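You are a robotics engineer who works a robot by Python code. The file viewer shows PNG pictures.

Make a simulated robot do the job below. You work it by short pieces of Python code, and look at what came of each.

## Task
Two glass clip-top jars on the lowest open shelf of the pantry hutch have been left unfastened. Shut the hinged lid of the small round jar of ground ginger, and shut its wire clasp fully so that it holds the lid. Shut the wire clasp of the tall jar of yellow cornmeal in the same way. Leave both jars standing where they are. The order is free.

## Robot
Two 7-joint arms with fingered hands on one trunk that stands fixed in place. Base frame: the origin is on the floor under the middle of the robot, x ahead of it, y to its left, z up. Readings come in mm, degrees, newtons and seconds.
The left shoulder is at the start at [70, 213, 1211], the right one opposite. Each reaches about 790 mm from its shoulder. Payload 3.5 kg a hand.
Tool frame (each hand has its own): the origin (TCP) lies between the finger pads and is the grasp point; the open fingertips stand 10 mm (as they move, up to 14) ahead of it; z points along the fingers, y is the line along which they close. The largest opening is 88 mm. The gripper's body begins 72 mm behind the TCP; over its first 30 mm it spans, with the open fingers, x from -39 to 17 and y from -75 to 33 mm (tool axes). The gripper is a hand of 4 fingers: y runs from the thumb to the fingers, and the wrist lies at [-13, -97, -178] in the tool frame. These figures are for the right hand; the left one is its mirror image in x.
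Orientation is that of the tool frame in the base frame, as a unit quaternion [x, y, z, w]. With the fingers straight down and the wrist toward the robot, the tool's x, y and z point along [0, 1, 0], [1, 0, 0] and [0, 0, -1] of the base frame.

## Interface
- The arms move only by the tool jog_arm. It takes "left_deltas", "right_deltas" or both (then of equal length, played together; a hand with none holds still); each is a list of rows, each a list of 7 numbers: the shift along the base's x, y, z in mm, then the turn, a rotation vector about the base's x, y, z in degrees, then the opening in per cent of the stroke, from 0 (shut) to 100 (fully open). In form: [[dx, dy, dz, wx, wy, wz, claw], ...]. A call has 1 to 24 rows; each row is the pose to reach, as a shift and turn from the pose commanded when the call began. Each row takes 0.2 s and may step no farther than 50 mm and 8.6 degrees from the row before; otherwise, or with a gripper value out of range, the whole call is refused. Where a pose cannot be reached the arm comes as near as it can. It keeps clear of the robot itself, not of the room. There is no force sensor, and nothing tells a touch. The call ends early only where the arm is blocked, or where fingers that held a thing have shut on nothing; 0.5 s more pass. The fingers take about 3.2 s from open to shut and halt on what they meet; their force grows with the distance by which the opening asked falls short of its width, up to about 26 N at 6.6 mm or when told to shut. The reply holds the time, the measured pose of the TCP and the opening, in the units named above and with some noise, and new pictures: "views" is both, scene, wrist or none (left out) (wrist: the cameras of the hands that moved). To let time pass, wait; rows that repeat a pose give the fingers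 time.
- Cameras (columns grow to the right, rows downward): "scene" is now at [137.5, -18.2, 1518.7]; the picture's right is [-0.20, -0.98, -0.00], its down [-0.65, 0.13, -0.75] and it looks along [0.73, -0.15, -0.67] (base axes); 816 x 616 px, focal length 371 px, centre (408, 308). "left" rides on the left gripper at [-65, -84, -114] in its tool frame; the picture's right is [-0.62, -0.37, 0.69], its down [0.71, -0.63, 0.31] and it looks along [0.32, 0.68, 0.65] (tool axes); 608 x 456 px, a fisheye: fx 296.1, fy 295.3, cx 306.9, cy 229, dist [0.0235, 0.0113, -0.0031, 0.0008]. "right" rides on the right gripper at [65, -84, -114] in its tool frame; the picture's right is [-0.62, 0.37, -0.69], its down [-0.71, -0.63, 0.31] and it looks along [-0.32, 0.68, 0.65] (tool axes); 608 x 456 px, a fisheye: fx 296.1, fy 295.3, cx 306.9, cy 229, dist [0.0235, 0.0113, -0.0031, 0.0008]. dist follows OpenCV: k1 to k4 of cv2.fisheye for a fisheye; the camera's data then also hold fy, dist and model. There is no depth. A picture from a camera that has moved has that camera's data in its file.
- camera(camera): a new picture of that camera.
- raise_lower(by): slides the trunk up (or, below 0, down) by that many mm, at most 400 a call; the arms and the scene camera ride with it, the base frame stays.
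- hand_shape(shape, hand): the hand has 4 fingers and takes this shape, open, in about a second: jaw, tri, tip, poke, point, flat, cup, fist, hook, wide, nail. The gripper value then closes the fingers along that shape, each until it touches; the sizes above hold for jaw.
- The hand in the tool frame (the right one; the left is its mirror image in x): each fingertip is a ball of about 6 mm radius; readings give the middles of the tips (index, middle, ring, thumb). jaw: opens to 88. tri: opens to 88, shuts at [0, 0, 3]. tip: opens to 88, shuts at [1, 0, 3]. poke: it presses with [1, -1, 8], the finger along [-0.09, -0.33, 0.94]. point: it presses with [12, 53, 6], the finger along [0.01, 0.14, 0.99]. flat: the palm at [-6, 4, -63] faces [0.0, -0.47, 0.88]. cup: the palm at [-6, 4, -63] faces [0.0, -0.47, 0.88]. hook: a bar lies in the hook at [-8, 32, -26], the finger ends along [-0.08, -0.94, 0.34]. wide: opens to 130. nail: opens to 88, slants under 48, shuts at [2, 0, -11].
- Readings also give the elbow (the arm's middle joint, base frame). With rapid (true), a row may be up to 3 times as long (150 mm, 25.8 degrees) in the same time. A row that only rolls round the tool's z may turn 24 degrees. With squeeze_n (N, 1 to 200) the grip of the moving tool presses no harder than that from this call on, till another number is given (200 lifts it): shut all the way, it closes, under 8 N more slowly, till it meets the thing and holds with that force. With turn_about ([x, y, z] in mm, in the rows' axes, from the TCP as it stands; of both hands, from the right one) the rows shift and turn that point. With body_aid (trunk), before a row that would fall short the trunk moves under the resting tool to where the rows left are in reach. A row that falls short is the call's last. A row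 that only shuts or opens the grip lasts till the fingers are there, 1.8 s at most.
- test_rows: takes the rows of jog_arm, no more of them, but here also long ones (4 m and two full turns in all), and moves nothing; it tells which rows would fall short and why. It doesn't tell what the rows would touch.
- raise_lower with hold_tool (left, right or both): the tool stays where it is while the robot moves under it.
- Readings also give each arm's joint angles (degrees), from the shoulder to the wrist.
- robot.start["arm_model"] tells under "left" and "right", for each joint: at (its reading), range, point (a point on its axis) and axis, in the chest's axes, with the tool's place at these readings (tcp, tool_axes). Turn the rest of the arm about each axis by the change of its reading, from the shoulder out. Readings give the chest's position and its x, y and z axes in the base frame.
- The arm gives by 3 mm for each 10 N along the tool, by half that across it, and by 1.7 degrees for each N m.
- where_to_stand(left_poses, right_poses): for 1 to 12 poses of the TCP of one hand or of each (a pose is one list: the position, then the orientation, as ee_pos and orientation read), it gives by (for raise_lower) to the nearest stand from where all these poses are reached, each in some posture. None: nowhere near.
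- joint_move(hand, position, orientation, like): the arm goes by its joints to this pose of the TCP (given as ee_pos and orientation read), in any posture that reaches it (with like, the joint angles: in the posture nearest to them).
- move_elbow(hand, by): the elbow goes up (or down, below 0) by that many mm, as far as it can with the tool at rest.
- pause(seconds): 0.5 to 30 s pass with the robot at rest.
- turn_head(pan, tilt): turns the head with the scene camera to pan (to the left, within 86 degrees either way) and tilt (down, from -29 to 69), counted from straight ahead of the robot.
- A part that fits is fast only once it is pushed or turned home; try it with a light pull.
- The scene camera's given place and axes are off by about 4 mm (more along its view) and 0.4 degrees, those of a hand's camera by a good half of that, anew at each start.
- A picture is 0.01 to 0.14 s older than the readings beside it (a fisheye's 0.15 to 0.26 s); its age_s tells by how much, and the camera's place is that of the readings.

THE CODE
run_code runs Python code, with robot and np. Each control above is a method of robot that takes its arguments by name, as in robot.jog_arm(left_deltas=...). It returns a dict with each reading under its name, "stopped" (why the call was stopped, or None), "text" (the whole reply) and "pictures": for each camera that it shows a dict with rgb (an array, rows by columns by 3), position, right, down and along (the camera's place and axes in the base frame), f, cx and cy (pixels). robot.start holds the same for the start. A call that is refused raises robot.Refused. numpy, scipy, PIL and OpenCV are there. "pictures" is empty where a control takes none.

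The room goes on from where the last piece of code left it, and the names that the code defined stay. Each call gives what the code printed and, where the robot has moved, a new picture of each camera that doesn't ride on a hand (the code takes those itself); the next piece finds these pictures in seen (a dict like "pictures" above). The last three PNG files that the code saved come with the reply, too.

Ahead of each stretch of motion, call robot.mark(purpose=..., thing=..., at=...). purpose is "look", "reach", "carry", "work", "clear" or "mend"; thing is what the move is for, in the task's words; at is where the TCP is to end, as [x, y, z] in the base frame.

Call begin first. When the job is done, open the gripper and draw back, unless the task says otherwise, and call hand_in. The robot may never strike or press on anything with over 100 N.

Request:
begin()

```text
The code runs in /workdir/runs/start0.
time_s: 0.0
left_ee_pos: [561.3, 36.6, 1125.5]
left_orientation: [0.707, 0.707, 0.0, -0.002]
left_width: 87.6
left_shape: jaw
left_fingertips: [[-4.9, 49.2, 1.8], [9.8, 50.2, 2.7], [23.1, 50.2, -0.2], [0.3, -51.0, 1.2]]
left_joint angles: [140.5, 4.3, 47.8, 93.4, 48.3, -11.1, -1.8]
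left_elbow: [272.2, 213.5, 1426.0]
right_ee_pos: [412.3, -382.0, 1078.7]
right_orientation: [0.707, 0.707, 0.0, -0.001]
right_width: 87.6
right_shape: jaw
right_fingertips: [[5.2, 49.4, 1.7], [-8.9, 50.0, 2.7], [-23.1, 49.6, -0.2], [0.1, -49.9, 0.6]]
right_joint angles: [158.5, 4.1, -49.0, 128.2, -38.3, -2.5, -31.5]
right_elbow: [194.3, -256.2, 1476.3]
trunk travel left (down, up): [-774.0, 66.0]
chest position: [3.2, -2.1, 1210.9]
chest axes: [[1.0, -0.0002, -0.0029], [0.0002, 1.0, 0.001], [0.0029, -0.001, 1.0]]
head pan, tilt: [-11.4, 41.6]
at 0 s; pictures: scene
```

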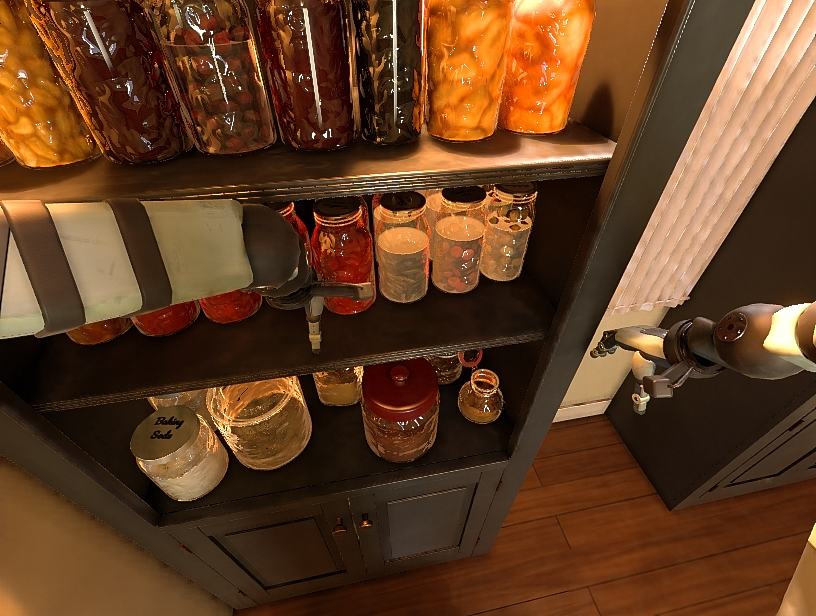

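```python
from PIL import Image
import cv2, json
s=robot.start
for k,v in s.items():
    if k!='pictures': print(k, v)
p=s['pictures']['scene']
print({k:v for k,v in p.items() if k!='rgb'})
def crop(p,x0,y0,x1,y1,name,sc=4,gamma=1.0):
    a=p['rgb'][y0:y1,x0:x1]
    a=(255*(a/255.)**gamma).astype(np.uint8)
    a=cv2.resize(a,None,fx=sc,fy=sc,interpolation=cv2.INTER_CUBIC)
    Image.fromarray(a).save(name)
crop(p,290,320,540,480,'a.png',5,0.7)
for c in ['left','right']:
    r=robot.camera(camera=c)
    Image.fromarray(r['pictures'][c]['rgb']).save(c+'.png')
    print({k:v for k,v in r['pictures'][c].items() if k!='rgb'})
```

```text
stopped None
text time_s: 0.0
left_ee_pos: [561.3, 36.6, 1125.5]
left_orientation: [0.707, 0.707, 0.0, -0.002]
left_width: 87.6
left_shape: jaw
left_fingertips: [[-4.9, 49.2, 1.8], [9.8, 50.2, 2.7], [23.1, 50.2, -0.2], [0.3, -51.0, 1.2]]
left_joint angles: [140.5, 4.3, 47.8, 93.4, 48.3, -11.1, -1.8]
left_elbow: [272.2, 213.5, 1426.0]
right_ee_pos: [412.3, -382.0, 1078.7]
right_orientation: [0.707, 0.707, 0.0, -0.001]
right_width: 87.6
right_shape: jaw
right_fingertips: [[5.2, 49.4, 1.7], [-8.9, 50.0, 2.7], [-23.1, 49.6, -0.2], [0.1, -49.9, 0.6]]
right_joint angles: [158.5, 4.1, -49.0, 128.2, -38.3, -2.5, -31.5]
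right_elbow: [194.3, -256.2, 1476.3]
trunk travel left (down, up): [-774.0, 66.0]
chest position: [3.2, -2.1, 1210.9]
chest axes: [[1.0, -0.0002, -0.0029], [0.0002, 1.0, 0.001], [0.0029, -0.001, 1.0]]
head pan, tilt: [-11.4, 41.6]
time_s 0.0
left_ee_pos [561.3, 36.6, 1125.5]
left_orientation [0.707, 0.707, 0.0, -0.002]
left_width 87.6
left_shape jaw
left_fingertips [[-4.9, 49.2, 1.8], [9.8, 50.2, 2.7], [23.1, 50.2, -0.2], [0.3, -51.0, 1.2]]
left_joint angles [140.5, 4.3, 47.8, 93.4, 48.3, -11.1, -1.8]
left_elbow [272.2, 213.5, 1426.0]
right_ee_pos [412.3, -382.0, 1078.7]
right_orientation [0.707, 0.707, 0.0, -0.001]
right_width 87.6
right_shape jaw
right_fingertips [[5.2, 49.4, 1.7], [-8.9, 50.0, 2.7], [-23.1, 49.6, -0.2], [0.1, -49.9, 0.6]]
right_joint angles [158.5, 4.1, -49.0, 128.2, -38.3, -2.5, -31.5]
right_elbow [194.3, -256.2, 1476.3]
trunk travel left (down, up) [-774.0, 66.0]
chest position [3.2, -2.1, 1210.9]
chest axes [[1.0, -0.0002, -0.0029], [0.0002, 1.0, 0.001], [0.0029, -0.001, 1.0]]
head pan, tilt [-11.4, 41.6]
arm_model {'left': {'at': [140.46, 4.29, 47.83, 93.38, 48.31, -11.09, -1.83], 'range': [[-66.0, 170.0], [-23.0, 147.0], [-147.0, 147.0], [2.0, 144.0], [-84.0, 84.0], [-115.0, 115.0], [-172.0, 172.0]], 'point': [[66.5, 146.6, 0.2], [66.5, 214.1, 0.1], [122.6, 220.7, 68.4], [269.3, 214.9, 216.5], [402.8, 51.3, 143.5], [456.8, 51.7, 95.4], [490.1, 51.7, 51.6]], 'axis': [[0.0, -1.0, 0.001], [-0.773, 0.0006, 0.6344], [-0.6327, -0.0755, -0.7707], [0.5411, 0.6689, -0.5097], [0.6642, 0.0318, 0.7469], [0.0253, -0.9995, 0.02], [-0.6054, 0.0006, 0.7959]], 'slides': [False, False, False, False, False, False, False], 'tcp': [554.5, 39.0, -82.0], 'tool_axes': [[0.0001, 1.0, -0.0007], [1.0, -0.0001, 0.0045], [0.0045, -0.0007, -1.0]]}, 'right': {'at': [158.5, 4.14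, -48.99, 128.23, -38.31, -2.52, -31.52], 'range': [[-66.0, 170.0], [-23.0, 147.0], [-147.0, 147.0], [2.0, 144.0], [-84.0, 84.0], [-115.0, 115.0], [-172.0, 172.0]], 'point': [[66.5, -144.2, 0.5], [66.5, -211.7, 0.6], [98.7, -218.0, 82.8], [190.8, -254.5, 266.4], [262.8, -390.9, 104.6], [308.7, -392.6, 48.8], [342.0, -392.7, 5.0]], 'axis': [[0.0, -1.0, 0.001], [0.9314, -0.0004, -0.3639], [0.363, -0.0712, 0.9291], [0.7201, 0.6543, -0.2311], [-0.6511, 0.5218, -0.5512], [-0.4163, -0.8527, -0.3156], [0.6055, -0.001, -0.7959]], 'slides': [False, False, False, False, False, False, False], 'tcp': [406.4, -380.2, -128.6], 'tool_axes': [[0.0002, 1.0, -0.0011], [1.0, -0.0002, 0.0046], [0.0046, -0.0011, -1.0]]}}
{'position': array([ 137.5,  -18.2, 1518.7]), 'right': array([-1.974e-01, -9.803e-01, -4.000e-04]), 'down': array([-0.6533,  0.1319, -0.7456]), 'along': array([ 0.7309, -0.147 , -0.6664]), 'f': 370.7, 'cx': 408.0, 'cy': 308.0, 'age_s': 0.026}
{'position': array([ 476.6,  -27.9, 1238.9]), 'right': array([-0.3686, -0.6197, -0.6928]), 'down': array([-0.6315,  0.7139, -0.3026]), 'along': array([ 0.6821,  0.3259, -0.6546]), 'f': 296.1, 'cx': 306.9, 'cy': 229.0, 'fy': 295.3, 'dist': array([ 0.0235,  0.0113, -0.0031,  0.0008]), 'model': 'fisheye', 'age_s': 0.216}
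{'position': array([ 329.2, -317.4, 1192.9]), 'right': array([ 0.3687, -0.62  ,  0.6926]), 'down': array([-0.6302, -0.7144, -0.304 ]), 'along': array([ 0.6833, -0.3244, -0.6541]), 'f': 296.1, 'cx': 306.9, 'cy': 229.0, 'fy': 295.3, 'dist': array([ 0.0235,  0.0113, -0.0031,  0.0008]), 'model': 'fisheye', 'age_s': 0.206}
at 0 s; pictures: a.png, left.png, right.png
```

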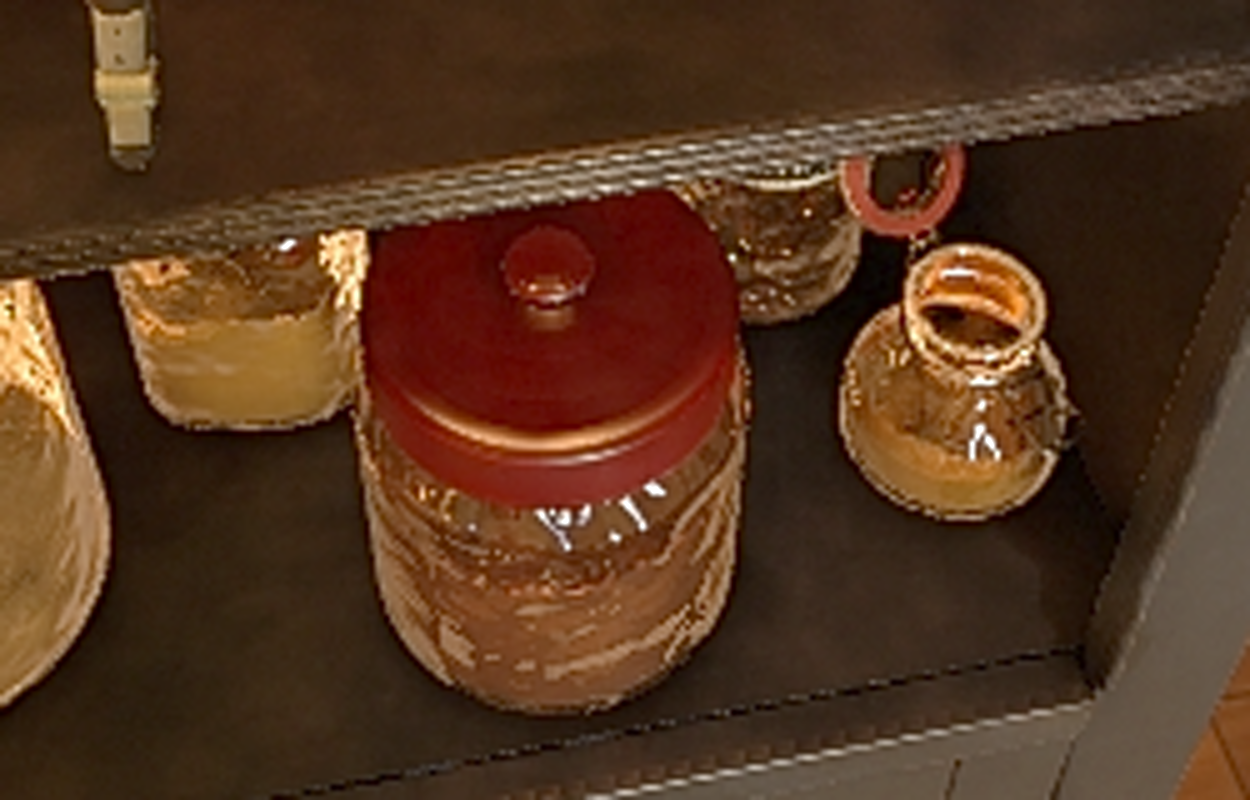

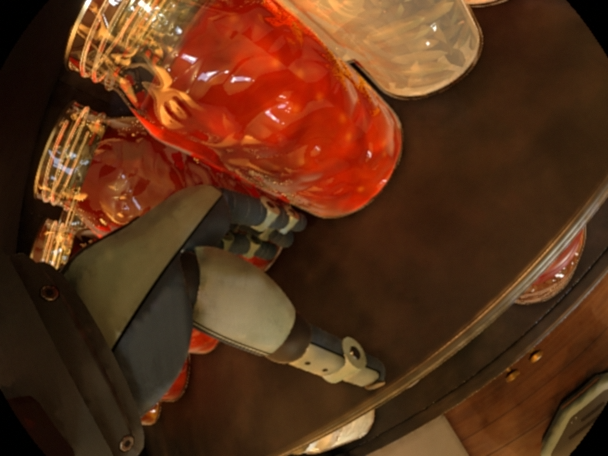

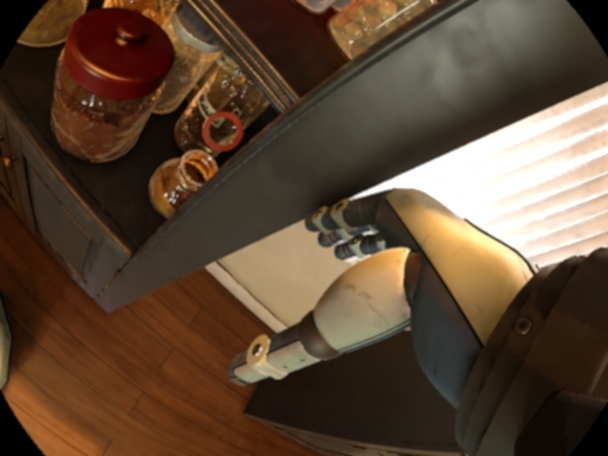

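```python
from scipy.spatial.transform import Rotation as Rot
from scipy.optimize import least_squares
np.set_printoptions(precision=1,suppress=True,linewidth=160)
def ray(p,u,v):
    if p.get('model')=='fisheye':
        K=np.array([[p['f'],0,p['cx']],[0,p['fy'],p['cy']],[0,0,1.]])
        xy=cv2.fisheye.undistortPoints(np.array([[[u,v]]],float),K,np.array(p['dist'],float))[0,0]
    else:
        xy=[(u-p['cx'])/p['f'],(v-p['cy'])/p['f']]
    d=np.array(p['right'])*xy[0]+np.array(p['down'])*xy[1]+np.array(p['along'])
    return np.array(p['position'],float),d/np.linalg.norm(d)
def proj(p,X):
    X=np.atleast_2d(np.array(X,float))-np.array(p['position'])
    c=np.stack([X@p['right'],X@p['down'],X@p['along']],1)
    if p.get('model')=='fisheye':
        r=np.hypot(c[:,0],c[:,1]); th=np.arctan2(r,c[:,2]); k=p['dist']
        td=th*(1+k[0]*th**2+k[1]*th**4+k[2]*th**6+k[3]*th**8)
        return np.stack([p['cx']+p['f']*td*c[:,0]/np.maximum(r,1e-9),p['cy']+p['fy']*td*c[:,1]/np.maximum(r,1e-9)],1)
    return np.stack([p['cx']+p['f']*c[:,0]/c[:,2],p['cy']+p['f']*c[:,1]/c[:,2]],1)
def tri(*obs):
    A=np.zeros((3,3));b=np.zeros(3);R=[]
    for p,u,v in obs:
        o,d=ray(p,u,v);M=np.eye(3)-np.outer(d,d);A+=M;b+=M@o;R.append((o,M))
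    X=np.linalg.solve(A,b)
    return X,[round(float(np.linalg.norm(M@(X-o))),1) for o,M in R]
def onplane(p,u,v,ax,val):
    o,d=ray(p,u,v);return o+d*(val-o[ax])/d[ax]
def cam(c): return robot.camera(camera=c)['pictures'][c]
S0=s['pictures']['scene'];L0=cam('left');R0=cam('right')
print('knob',tri((S0,400,373),(R0,128,31)))
print('mouth',tri((S0,485,380.5),(R0,199,167)))
print('lid',tri((S0,471,355),(R0,222,131)))
print('shelf corner low',tri((S0,507,450),(R0,137,248)))
print('shelf corner mid',tri((S0,546,333),(R0,300,98)))
print('door knob',tri((S0,366,523),(R0,6,162),(L0,537,357)))
print('red jar mid shelf',tri((S0,349,315),(L0,371,197)))
crop(R0,60,0,330,290,'b.png',4,0.7)
crop(S0,0,280,620,616,'a.png',2,0.6)
```

```text
knob (array([589.7, -93. , 936.3]), [1.0, 1.0])
mouth (array([ 604.1, -287.5,  846.5]), [1.2, 1.2])
lid (array([ 656.1, -268.7,  878.7]), [1.4, 1.4])
shelf corner low (array([ 487.9, -309.4,  744.4]), [2.3, 2.3])
shelf corner mid (array([ 495.4, -311.9, 1101.7]), [1.0, 1.0])
door knob (array([452.3,  13.6, 588.1]), [3.3, 1.9, 2.6])
red jar mid shelf (array([ 583.8,  -10.8, 1114.4]), [0.8, 0.8])
at 0 s; pictures: b.png, a.png
```

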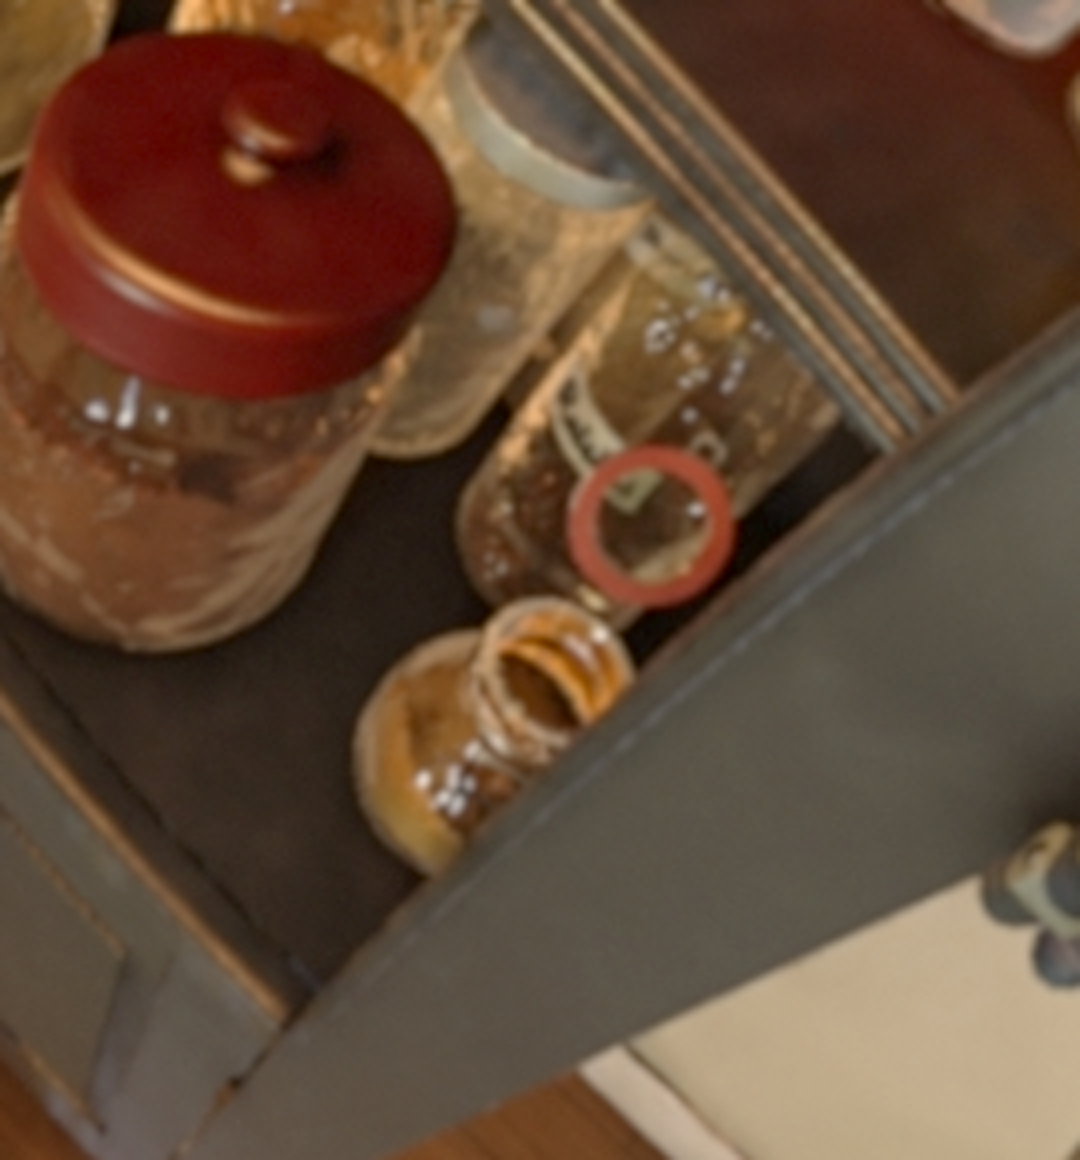

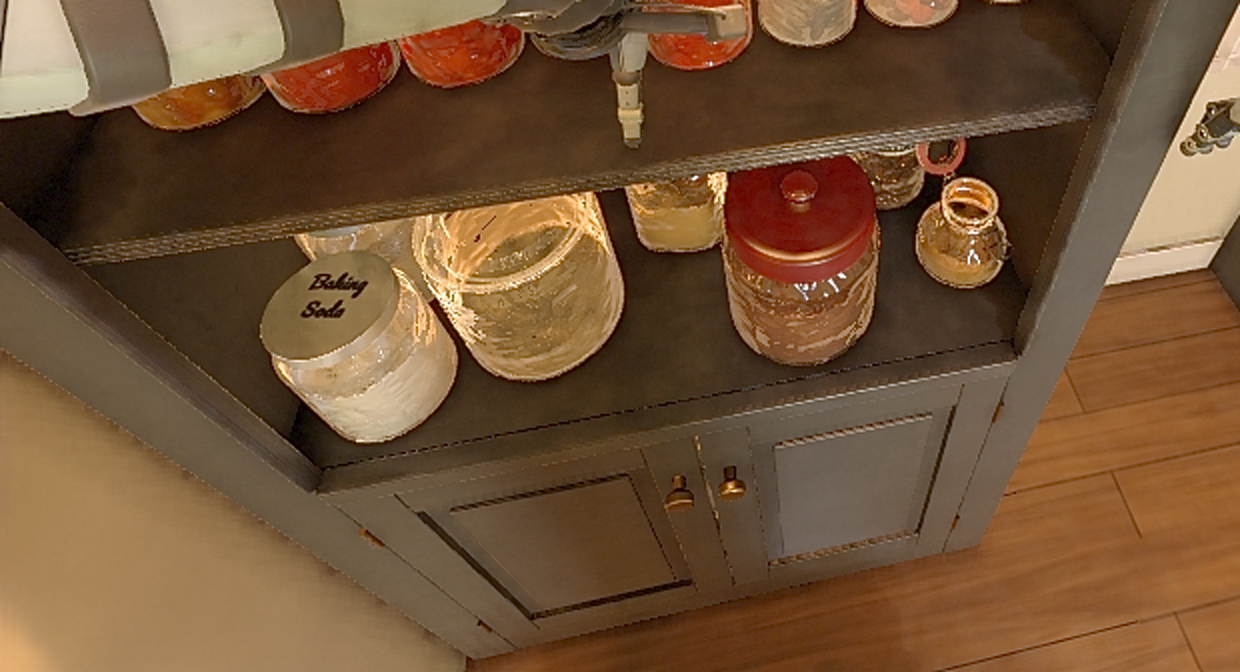

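```python
for n,(u,v),z in [('low front L',(159,526),750),('low front R',(509,460),750),('low inner L',(161,513),750),('low inner R',(507,450),750),('mid front L top',(32,405),1105),('mid front R top',(547,331),1105),
                  ('corn bottom',(340,406),750),('red bottom',(402,463),750),('big bottom',(265,470),750),('ginger bottom',(483,424),750),('foot R',(490,553),0),('foot L',(236,610),0)]:
    print(n,onplane(S0,u,v,2,z))
AM=s['arm_model']
def fk(side,q,chest=None,axes=None):
    m=AM[side];pts=[np.array(x,float) for x in m['point']];ax=[np.array(x,float) for x in m['axis']]
    tcp=np.array(m['tcp'],float);T=np.array(m['tool_axes'],float).T
    for i in range(7):
        R=Rot.from_rotvec(ax[i]/np.linalg.norm(ax[i])*np.radians(q[i]-m['at'][i])).as_matrix()
        for j in range(i+1,7):
            pts[j]=pts[i]+R@(pts[j]-pts[i]);ax[j]=R@ax[j]
        tcp=pts[i]+R@(tcp-pts[i]);T=R@T
    if chest is not None:
        A=np.eye(3) if axes is None else np.array(axes).T
        pts=[A@x+chest for x in pts];tcp=A@tcp+chest;T=A@T
    return tcp,T,np.array(pts)
for sd in['left','right']:
    print(fk(sd,s[sd+'_joint angles'],np.array(s['chest position']),s['chest axes']))
    print(fk(sd,[0,0,0,0,0,0,0],np.array(s['chest position']),s['chest axes']))
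    print(fk(sd,[0,0,0,90,0,0,0],np.array(s['chest position']),s['chest axes']))
print([m for m in dir(robot) if not m.startswith('_')])
```

```text
low front L [471.1 391.7 750. ]
low front R [ 461.1 -302.8  750. ]
low inner L [494.7 394.6 750. ]
low inner R [ 483.  -307.5  750. ]
mid front L top [ 502.7  405.5 1105. ]
mid front R top [ 495.2 -312.1 1105. ]
corn bottom [666.7  42.1 750. ]
red bottom [499.7 -77.9 750. ]
big bottom [541.6 205.6 750. ]
ginger bottom [ 553.1 -278.   750. ]
foot R [ 472.2 -380.7    0. ]
foot L [483.6 477.    0. ]
(array([ 557.5,   37.1, 1127.5]), array([[-0.,  1.,  0.],
       [ 1.,  0.,  0.],
       [ 0.,  0., -1.]]), array([[  69.7,  144.5, 1211.1],
       [  69.7,  212. , 1211. ],
       [ 126. ,  218.5, 1279.2],
       [ 273. ,  212.6, 1427. ],
       [ 406.4,   49.1, 1353.4],
       [ 460.3,   49.6, 1305.2],
       [ 493.4,   49.6, 1261.3]]))
(array([ 40. , 199.3, 421.7]), array([[ 0. ,  0.8, -0.6],
       [ 1. , -0. ,  0. ],
       [-0. , -0.6, -0.8]]), array([[  69.7,  144.5, 1211.1],
       [  69.7,  212. , 1211.1],
       [  69.7,  211.9, 1122.4],
       [  40.7,  211.9,  915.9],
       [  69.7,  211.9,  694.4],
       [  69.6,  211.9,  622.1],
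       [  69.6,  211.9,  567.1]]))
(array([-453.5,  199.4,  916.7]), array([[ 0. , -0.6, -0.8],
       [ 1. , -0. ,  0. ],
       [-0. , -0.8,  0.6]]), array([[  69.7,  144.5, 1211.1],
       [  69.7,  212. , 1211.1],
       [  69.7,  211.9, 1122.4],
       [  40.7,  211.9,  915.9],
       [-180.8,  211.9,  887. ],
       [-253.1,  211.9,  887. ],
       [-308.2,  212. ,  887.1]]))
(array([ 409.4, -382.5, 1081. ]), array([[ 0.,  1.,  0.],
       [ 1., -0., -0.],
       [-0.,  0., -1.]]), array([[  69.7, -146.3, 1211.1],
       [  69.7, -213.8, 1211.1],
       [ 102.1, -220.1, 1293.2],
       [ 194.7, -256.7, 1476.5],
       [ 266.3, -393.1, 1314.5],
       [ 312.1, -394.8, 1258.6],
       [ 345.3, -395. , 1214.7]]))
(array([  39.9, -201.2,  421.7]), array([[ 0. ,  0.8, -0.6],
       [ 1. , -0. ,  0. ],
       [-0. , -0.6, -0.8]]), array([[  69.7, -146.3, 1211.1],
       [  69.7, -213.8, 1211. ],
       [  69.6, -213.8, 1122.5],
       [  40.6, -213.8,  915.9],
       [  69.5, -213.8,  694.3],
       [  69.5, -213.8,  622. ],
       [  69.5, -213.8,  567. ]]))
(array([-453.7, -201. ,  916.7]), array([[ 0. , -0.6, -0.8],
       [ 1. ,  0. ,  0. ],
       [ 0. , -0.8,  0.6]]), array([[  69.7, -146.3, 1211.1],
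       [  69.7, -213.8, 1211. ],
       [  69.6, -213.8, 1122.5],
       [  40.6, -213.8,  915.9],
       [-181.1, -213.7,  887.1],
       [-253.3, -213.7,  887.1],
       [-308.3, -213.7,  887. ]]))
['Refused', 'start']
at 0 s; pictures: none, as the robot has not moved
```

```python
def camavg(c,n=4):
    ps=[cam(c) for _ in range(n)]
    p=dict(ps[-1]);p['rgb']=np.mean([q['rgb'].astype(float) for q in ps],0).round().astype(np.uint8)
    for k in['position','right','down','along']: p[k]=np.mean([q[k] for q in ps],0)
    return p
S0=camavg('scene',6)
crop(S0,445,340,525,430,'a.png',12,0.55)
def ik(side,pos,T,chest,q0,w=0.002):
    rg=np.array(AM[side]['range'])
    def f(q):
        t,R,_=fk(side,q,chest)
        return np.r_[t-pos,np.degrees(Rot.from_matrix(R@T.T).as_rotvec())*3,w*(q-q0)]
    r=least_squares(f,np.clip(q0,rg[:,0]+.1,rg[:,1]-.1),bounds=(rg[:,0],rg[:,1]))
    return r.x,np.linalg.norm(r.fun[:6])
T0=np.array([[0,1,0],[1,0,0],[0,0,-1.]])
def Ry(a): return Rot.from_euler('y',a,degrees=True).as_matrix()
def Rz(a): return Rot.from_euler('z',a,degrees=True).as_matrix()
def Rx(a): return Rot.from_euler('x',a,degrees=True).as_matrix()
ch=np.array(s['chest position'])
for sd,pos,T in[('left',[380,120,1200],Rz(-30)@Ry(-35)@T0),('left',[380,220,1180],Ry(-20)@T0),('left',[380,220,1150],T0),('right',[380,-300,1180],Ry(-20)@T0),('right',[380,-220,1200],Ry(-30)@T0)]:
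    q,e=ik(sd,np.array(pos),T,ch,np.array(s[sd+'_joint angles']))
    print(sd,pos,q,round(e,1),fk(sd,q,ch)[2][[3,5]].ravel())
```

```text
left [380, 120, 1200] [ 88.8  58.4 147.  144.   82.1   3.9 -36.5] 39.3 [ 238.4  455.  1231.8  276.   233.1 1326.1]
left [380, 220, 1180] [170.   56.1  55.  144.   70.5  -3.1  -7.2] 30.8 [ 117.6  443.9 1389.6  264.1  238.2 1344.3]
left [380, 220, 1150] [170.   50.1  46.  142.3  64.5  -9.6  -6.1] 0.0 [ 124.6  425.3 1409.6  283.1  232.6 1327.8]
right [380, -300, 1180] [155.  -23.  -77.7 144.  -78.6  -1.2 -29.8] 15.7 [ 194.1 -124.2 1465.3  244.5 -324.2 1327.6]
right [380, -220, 1200] [170.  -23.  -57.5 144.  -69.8   1.6 -24.2] 53.8 [ 133.1 -120.7 1485.8  257.  -289.2 1335.8]
at 0 s; pictures: a.png
```

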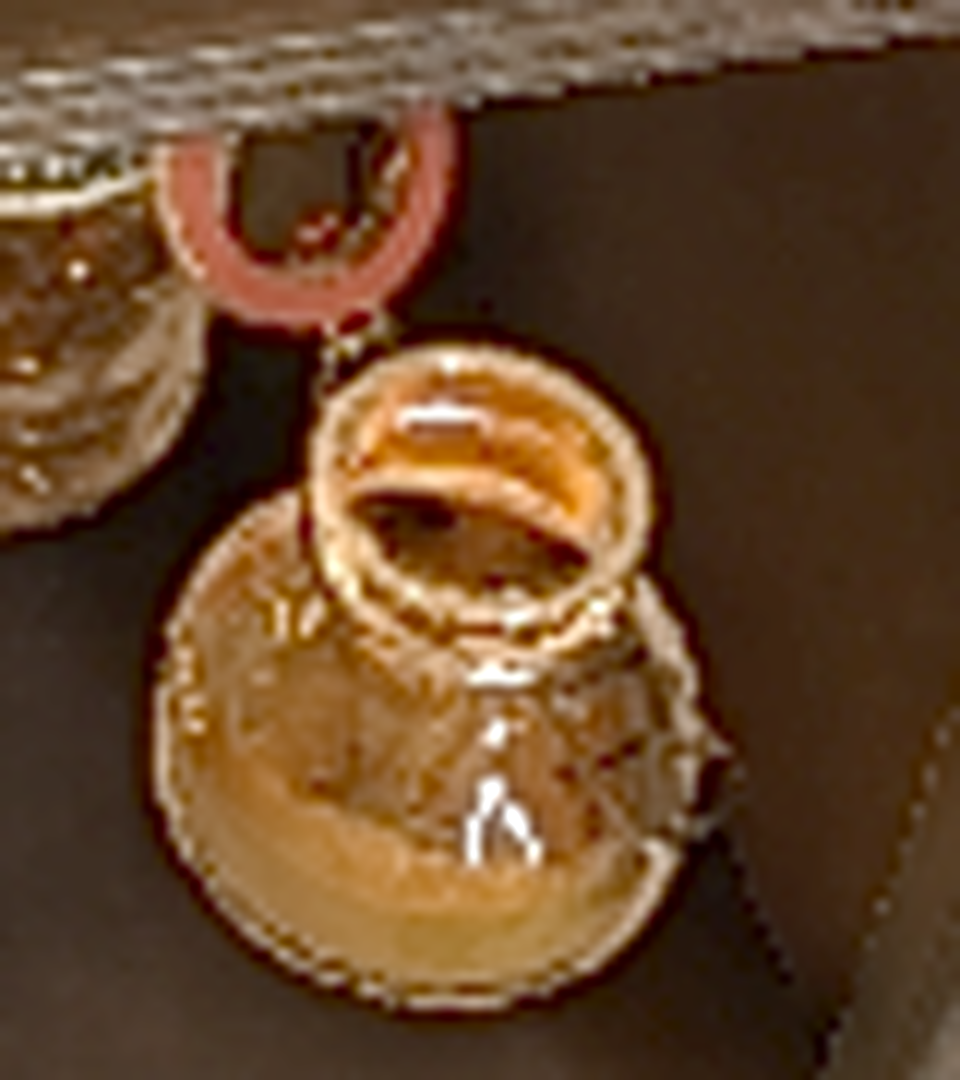

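```python
def margin(sd,q):
    rg=np.array(AM[sd]['range']);return float(np.min(np.minimum(q-rg[:,0],rg[:,1]-q)))
def ikm(side,pos,T,chest,q0=None):
    rg=np.array(AM[side]['range']);mid=rg.mean(1);hw=(rg[:,1]-rg[:,0])/2
    if q0 is None:q0=np.array(s[side+'_joint angles'])
    def f(q):
        t,R,_=fk(side,q,chest)
        return np.r_[t-pos,np.degrees(Rot.from_matrix(R@T.T).as_rotvec())*3,0.5*((q-mid)/hw)**4]
    r=least_squares(f,np.clip(q0,rg[:,0]+.1,rg[:,1]-.1),bounds=(rg[:,0],rg[:,1]),max_nfev=60)
    return r.x,np.linalg.norm(r.fun[:6])
for dz in[-200,-300,-400]:
    c=ch+[0,0,dz];print(dz)
    for sd,pos,T in[('right',[560,-290,850],Ry(-20)@T0),('right',[560,-290,850],Ry(-60)@T0),('right',[420,-250,880],Ry(-40)@T0),('right',[680,-270,900],Ry(-40)@T0),('left',[650,40,930],Ry(-53)@T0),('left',[650,40,930],Ry(-85)@T0),('left',[430,40,930],Ry(-53)@T0)]:
        q,e=ikm(sd,np.array(pos),T,c)
        print(' ',sd,pos,q,round(e,1),round(margin(sd,q)),fk(sd,q,c)[2][[3,5]].ravel())
```

```text
-200
  right [560, -290, 850] [144.5   7.9 -17.2 118.2 -20.2  29.1 -17.2] 0.0 26 [ 260.9 -262.5 1232.9  408.1 -302.6  984. ]
  right [560, -290, 850] [  82.1   65.6   49.6  117.5  -71.    36.1 -125. ] 0.0 13 [ 208.1 -473.4  974.   357.5 -302.7  855. ]
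  right [420, -250, 880] [170.   70.1 -27.8 144.  -34.4  36.5 -96. ] 51.0 0 [ 110.  -495.7 1094.1  272.7 -315.6  943.3]
  right [680, -270, 900] [134.    8.1  -8.6  98.  -15.3  40.2 -12. ] 0.0 31 [ 298.9 -259.3 1194.1  491.5 -282.6  973.9]
  left [650, 40, 930] [126.3  -4.3  38.5  98.1  53.4  58.7  18.1] 0.0 19 [ 318.9  172.  1166.7  449.6   52.6  959.6]
  left [650, 40, 930] [108.6  -2.1  33.5  89.4  26.  102.8  -7.7] 0.0 12 [ 356.2  185.3 1082.7  464.4   52.6  849. ]
  left [430, 40, 930] [155.3 -23.   56.5 144.   84.   31.   78.7] 35.2 0 [ 193.    74.6 1243.1  247.8   55.4 1008.3]
-300
  right [560, -290, 850] [157.   -2.7 -25.2 116.4 -26.1  13.7  -8.6] 0.0 13 [ 208.6 -211.7 1173.5  408.1 -302.6  984. ]
  right [560, -290, 850] [ 131.5   60.3   10.8  126.9  -62.5   47.9 -107.7] 0.0 17 [ 201.3 -467.4  990.9  357.5 -302.7  855.1]
  right [420, -250, 880] [170.  -11.  -44.1 144.  -56.5  21.8 -31.3] 46.6 0 [ 140.4 -177.2 1197.1  277.  -292.8  995.1]
  right [680, -270, 900] [146.1   1.6 -14.5  97.1 -15.9  27.6  -3.7] 0.0 24 [ 256.7 -228.8 1141.2  491.5 -282.6  973.9]
  left [650, 40, 930] [135.9   5.2  48.3  98.7  50.1  49.8   2. ] 0.0 28 [ 289.   217.3 1110.5  449.6   52.6  959.6]
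  left [650, 40, 930] [122.1   3.4  40.4  96.7  29.6  94.9 -11. ] 0.0 20 [ 331.7  210.6 1050.   464.4   52.6  849. ]
  left [430, 40, 930] [170.  -18.2  62.1 144.   82.7  24.5  72.6] 4.7 0 [ 129.6   95.7 1177.2  232.1   46.8  961.9]
-400
  right [560, -290, 850] [163.5 -10.9 -34.2 107.3 -35.8  -2.4   1. ] 0.0 7 [ 175.3 -173.7 1085.7  408.1 -302.6  984. ]
  right [560, -290, 850] [156.5   5.8 -30.7 127.5 -61.7  56.6 -45. ] 0.0 14 [ 208.4 -258.1 1069.8  357.6 -302.6  855. ]
  right [420, -250, 880] [170.  -23.  -64.8 144.  -78.9  14.4 -28.6] 24.1 0 [ 130.1 -122.3 1087.   241.7 -297.2  951.8]
  right [680, -270, 900] [155.    1.  -14.7  89.7 -14.9  11.5  -0.9] 0.0 15 [ 219.1 -226.  1067.4  491.5 -282.6  973.9]
  left [650, 40, 930] [134.7  14.9  68.3  90.8  54.5  43.7 -19.8] 0.0 30 [ 284.2  262.2 1009.5  449.6   52.6  959.7]
  left [650, 40, 930] [134.    5.6  45.7  96.5  38.8  82.3  -7.2] 0.0 29 [ 295.9  220.3 1002.6  464.4   52.6  849. ]
  left [430, 40, 930] [170.    7.1  72.5 135.2  83.7  20.1  38.5] 0.0 0 [ 129.   221.1 1101.5  229.7   52.6  959.6]
at 0 s; pictures: none, as the robot has not moved
```

```python
from scipy.spatial.transform import Slerp
CMD={sd:dict(p=np.array(s[sd+'_ee_pos']),R=Rot.from_quat(s[sd+'_orientation']).as_matrix(),g=100.) for sd in['left','right']}
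last=s
def mkrows(sd,wps,start=None):
    # wps: list of (pos,R,grip,nrows)
    c=start or CMD[sd];p0,R0_=c['p'],c['R'];p,R,g=c['p'],c['R'],c['g'];rows=[]
    for (p1,R1,g1,n) in wps:
        p1=p if p1 is None else np.array(p1,float);R1=R if R1 is None else R1;g1=g if g1 is None else g1
        rv=Rot.from_matrix(R1@R.T).as_rotvec()
        for i in range(1,n+1):
            t=i/n;Rt=Rot.from_rotvec(rv*t).as_matrix()@R
            rows.append([*map(float,p+(p1-p)*t-p0),*map(float,np.degrees(Rot.from_matrix(Rt@R0_.T).as_rotvec())),float(g+(g1-g)*t)])
        p,R,g=p1,R1,g1
    return rows,dict(p=p,R=R,g=g)
def rep(r,sides=('left','right')):
    print('t',r['time_s'],'stopped:',r['stopped'],'chest',r['chest position'])
    for sd in sides:
        R=Rot.from_quat(r[sd+'_orientation']).as_matrix()
        print(sd,r[sd+'_ee_pos'],'err',np.array(r[sd+'_ee_pos'])-CMD[sd]['p'],np.degrees(Rot.from_matrix(R@CMD[sd]['R'].T).as_rotvec()),'w',r[sd+'_width'],'q',r[sd+'_joint angles'],'elb',r[sd+'_elbow'],'\n  tips',r[sd+'_fingertips'])
def go(left=None,right=None,test=False,**kw):
    global last
    a={};new={}
    for sd,w in(('left',left),('right',right)):
        if w: a[sd+'_deltas'],new[sd]=mkrows(sd,w)
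    if test:
        r=robot.test_rows(**a);print(r['text']);return r
    r=robot.jog_arm(**a,**kw);CMD.update(new);last=r;rep(r,list(new))
    if r['stopped']:print(r['text'])
    return r
Lw=[([545,37,1133],T0,None,1),([400,70,1140],T0,None,4),([385,75,1140],T0,None,1)]
Rw=[([395,-380,1080],T0,None,1),([385,-362,1082],T0,None,1),([385,-300,1090],T0,None,3),([385,-290,1090],T0,None,1)]
r=go(Lw,Rw,test=True)
```

```text
every row is in reach
left fingertips at the last pose, as now bent (base frame): [[432.0, 71.0, 1139.0], [433.0, 85.0, 1138.0], [433.0, 99.0, 1141.0], [333.0, 76.0, 1140.0]]
right fingertips at the last pose, as now bent (base frame): [[433.0, -284.0, 1089.0], [434.0, -298.0, 1088.0], [434.0, -312.0, 1091.0], [334.0, -289.0, 1090.0]]
at 0 s; pictures: scene
```

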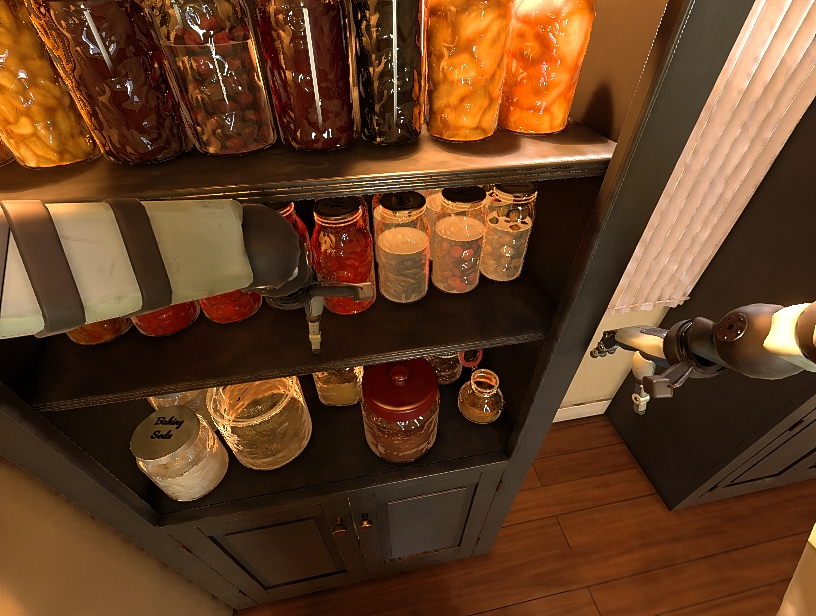

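```python
robot.mark(purpose="reach",thing="clip-top jars on the lowest open shelf",at=[385,75,1140])
r=go(Lw,Rw)
def trunk(by,**kw):
    global last
    z0=last['chest position'][2]
    r=robot.raise_lower(by=by,**kw);last=r
    sync()
    rep(r);
    if r['stopped']:print(r['text'])
    return r
def sync(sides=('left','right')):
    for sd in sides:
        CMD[sd]['p']=np.array(last[sd+'_ee_pos']);CMD[sd]['R']=Rot.from_quat(last[sd+'_orientation']).as_matrix()
if not r['stopped']:
    robot.mark(purpose="reach",thing="clip-top jars on the lowest open shelf",at=[385,-290,760])
    trunk(-330)
    robot.mark(purpose="look",thing="clip-top jars on the lowest open shelf",at=[385,-290,760])
    r=robot.turn_head(pan=-12,tilt=28);last=r
    S1=camavg('scene',5);R1=camavg('right',3);L1=camavg('left',3)
    Image.fromarray(R1['rgb']).save('right.png');Image.fromarray(L1['rgb']).save('left.png')
    print({k:v for k,v in S1.items() if k!='rgb'})
```

```text
t 2.4 stopped: None chest [2.2, 0.4, 1210.4]
left [382.4, 77.1, 1142.1] err [-2.6  2.1  2.1] [-0.1 -0.2  0. ] w 87.6 q [157.1, 20.3, 65.2, 136.2, 60.8, -10.0, 22.3] elb [189.5, 287.9, 1468.6] 
  tips [[-4.9, 49.2, 1.8], [9.8, 50.2, 2.7], [23.1, 50.2, -0.2], [0.3, -51.0, 1.2]]
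right [381.6, -288.0, 1090.7] err [-3.4  2.   0.7] [0.2 0.1 0. ] w 87.7 q [161.9, -16.4, -46.3, 143.7, -44.8, 2.1, -23.0] elb [179.3, -151.8, 1481.3] 
  tips [[5.2, 49.4, 1.7], [-8.9, 50.0, 2.7], [-23.1, 49.6, -0.2], [0.1, -49.9, 0.6]]
t 6.8 stopped: None chest [1.9, -1.2, 880.1]
left [382.2, 77.3, 813.6] err [0. 0. 0.] [0. 0. 0.] w 87.6 q [157.2, 20.5, 65.3, 136.0, 61.0, -10.3, 22.0] elb [192.4, 292.3, 1140.4] 
  tips [[-4.9, 49.2, 1.8], [9.8, 50.2, 2.7], [23.1, 50.2, -0.2], [0.3, -51.0, 1.2]]
right [383.5, -286.7, 761.7] err [0. 0. 0.] [0. 0. 0.] w 87.7 q [162.0, -16.8, -46.2, 143.4, -45.0, 1.8, -22.5] elb [179.5, -148.5, 1145.7] 
  tips [[5.2, 49.4, 1.7], [-8.9, 50.0, 2.7], [-23.1, 49.6, -0.2], [0.1, -49.9, 0.6]]
{'position': array([ 142.8,  -19.2, 1209.3]), 'right': array([-0.2, -1. ,  0. ]), 'down': array([-0.5,  0.1, -0.9]), 'along': array([ 0.9, -0.2, -0.5]), 'f': 370.7, 'cx': 408.0, 'cy': 308.0, 'age_s': 0.032}
at 8 s; pictures: scene, right.png, left.png
```

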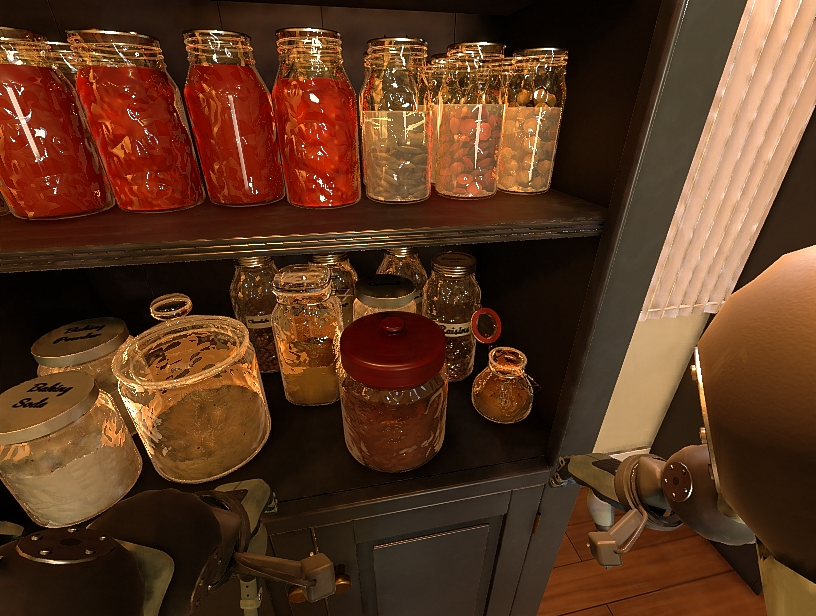

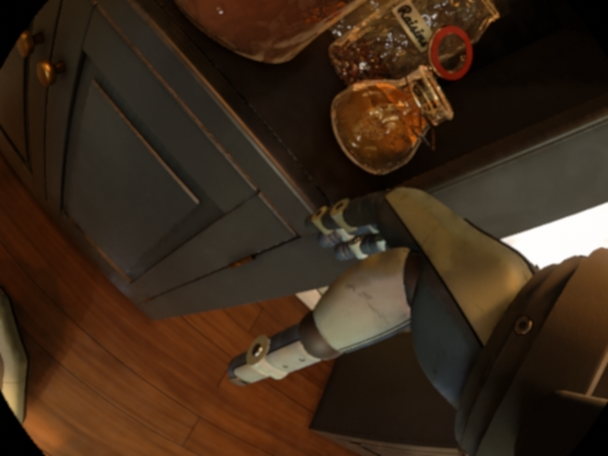

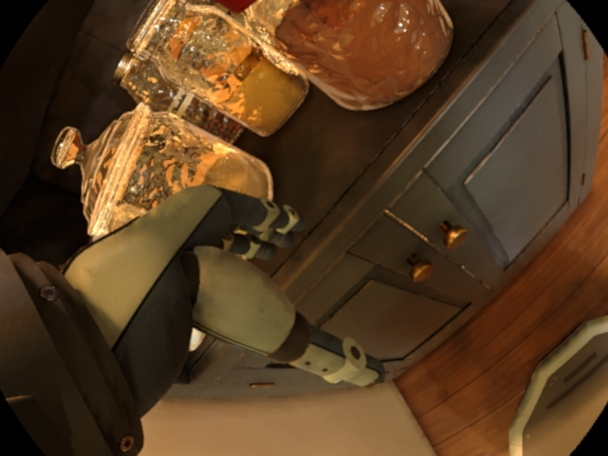

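```python
def view(p,X,half=70,N=900,gamma=0.6,name=None,marks=None,lines=None):
    # virtual upright pinhole camera looking at X
    o=np.array(p['position'],float);a=np.array(X,float)-o;D=np.linalg.norm(a);a/=D
    rt=np.cross(a,[0,0,1.]);rt/=np.linalg.norm(rt);dn=np.cross(a,rt)
    f=N/2*D/half
    u,v=np.meshgrid(np.arange(N),np.arange(N))
    P=o+a*100+np.outer((u.ravel()-N/2)/f*100,rt)+np.outer((v.ravel()-N/2)/f*100,dn)
    m=proj(p,P).astype(np.float32)
    im=cv2.remap((255*(p['rgb']/255.)**gamma).astype(np.uint8),m[:,0].reshape(N,N),m[:,1].reshape(N,N),cv2.INTER_CUBIC)
    V=dict(rgb=im,position=o,right=rt,down=dn,along=a,f=f,cx=N/2,cy=N/2)
    out=im.copy()
    if marks is not None:
        for q in proj(V,marks): cv2.drawMarker(out,(int(q[0]),int(q[1])),(0,255,255),cv2.MARKER_CROSS,12,1)
    if lines is not None:
        for L in lines: cv2.polylines(out,[proj(V,L).round().astype(np.int32)],False,(0,255,255),1,cv2.LINE_AA)
    V['out']=out
    if name: Image.fromarray(out).save(name)
    return V
vR1=view(R1,[604,-287,835],80,name='a.png')
vS1=view(S1,[604,-287,835],80,name='b.png')
vS1c=view(S1,[705,42,920],90,name='c.png')
```

```text
at 8 s; pictures: a.png, b.png, c.png
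```

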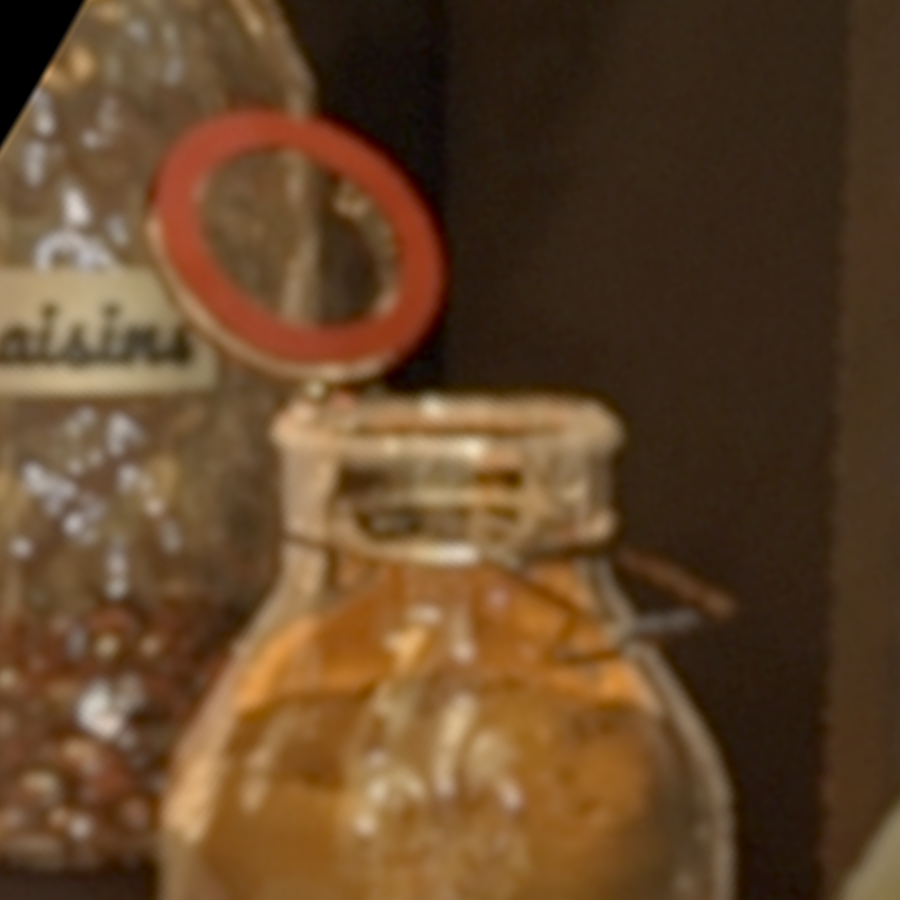

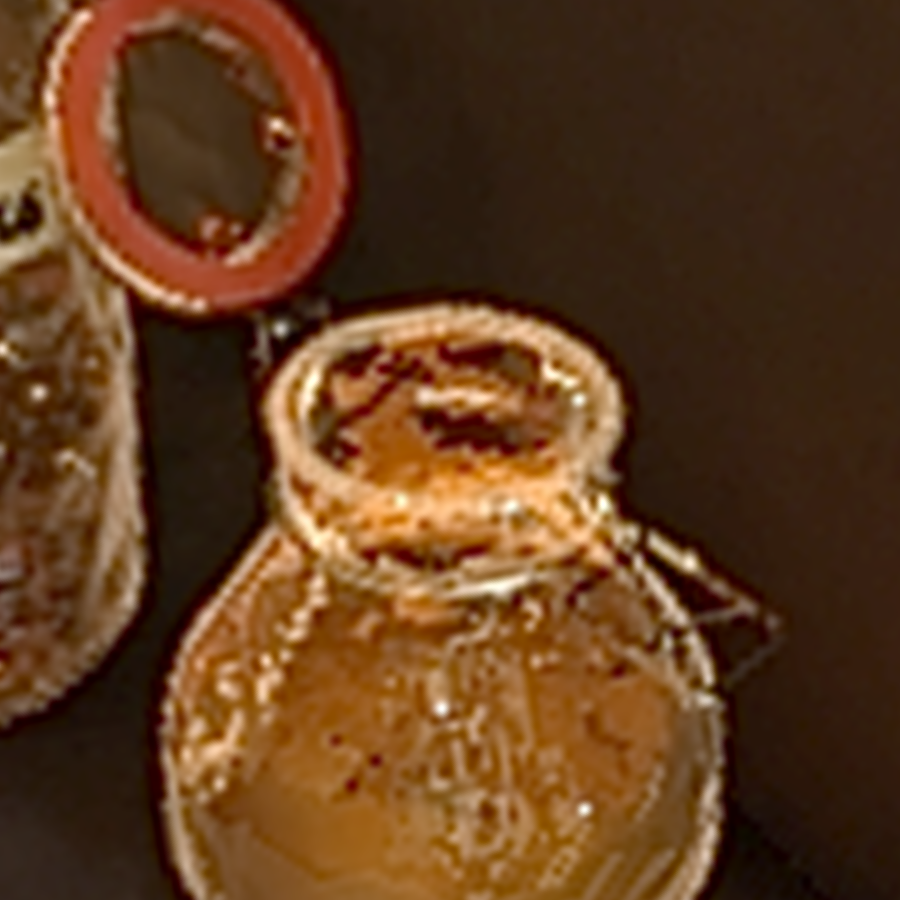

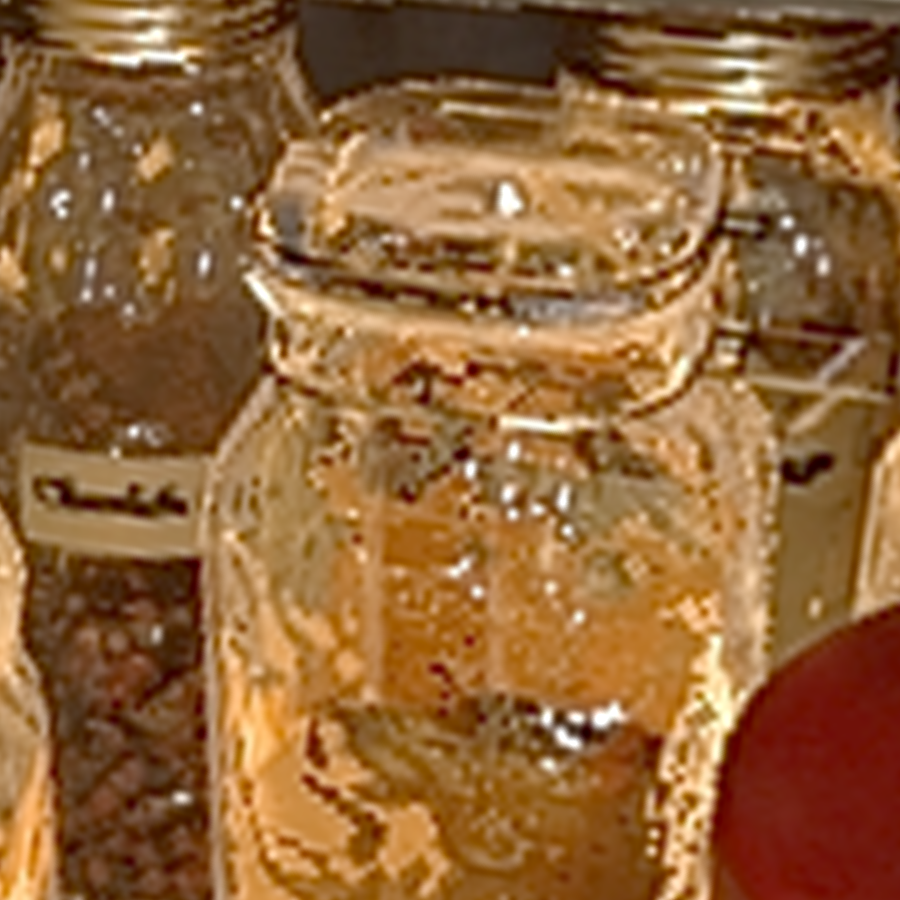

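```python
S1=camavg('scene',10);R1=camavg('right',10);L1=camavg('left',10)
vL1=view(L1,[705,20,920],110,name='a.png')
vR1=view(R1,[570,-300,825],40,name='b.png',gamma=0.5)
vS1c=view(S1,[705,-15,945],50,name='c.png',gamma=0.6)
```

```text
at 8 s; pictures: a.png, b.png, c.png
```

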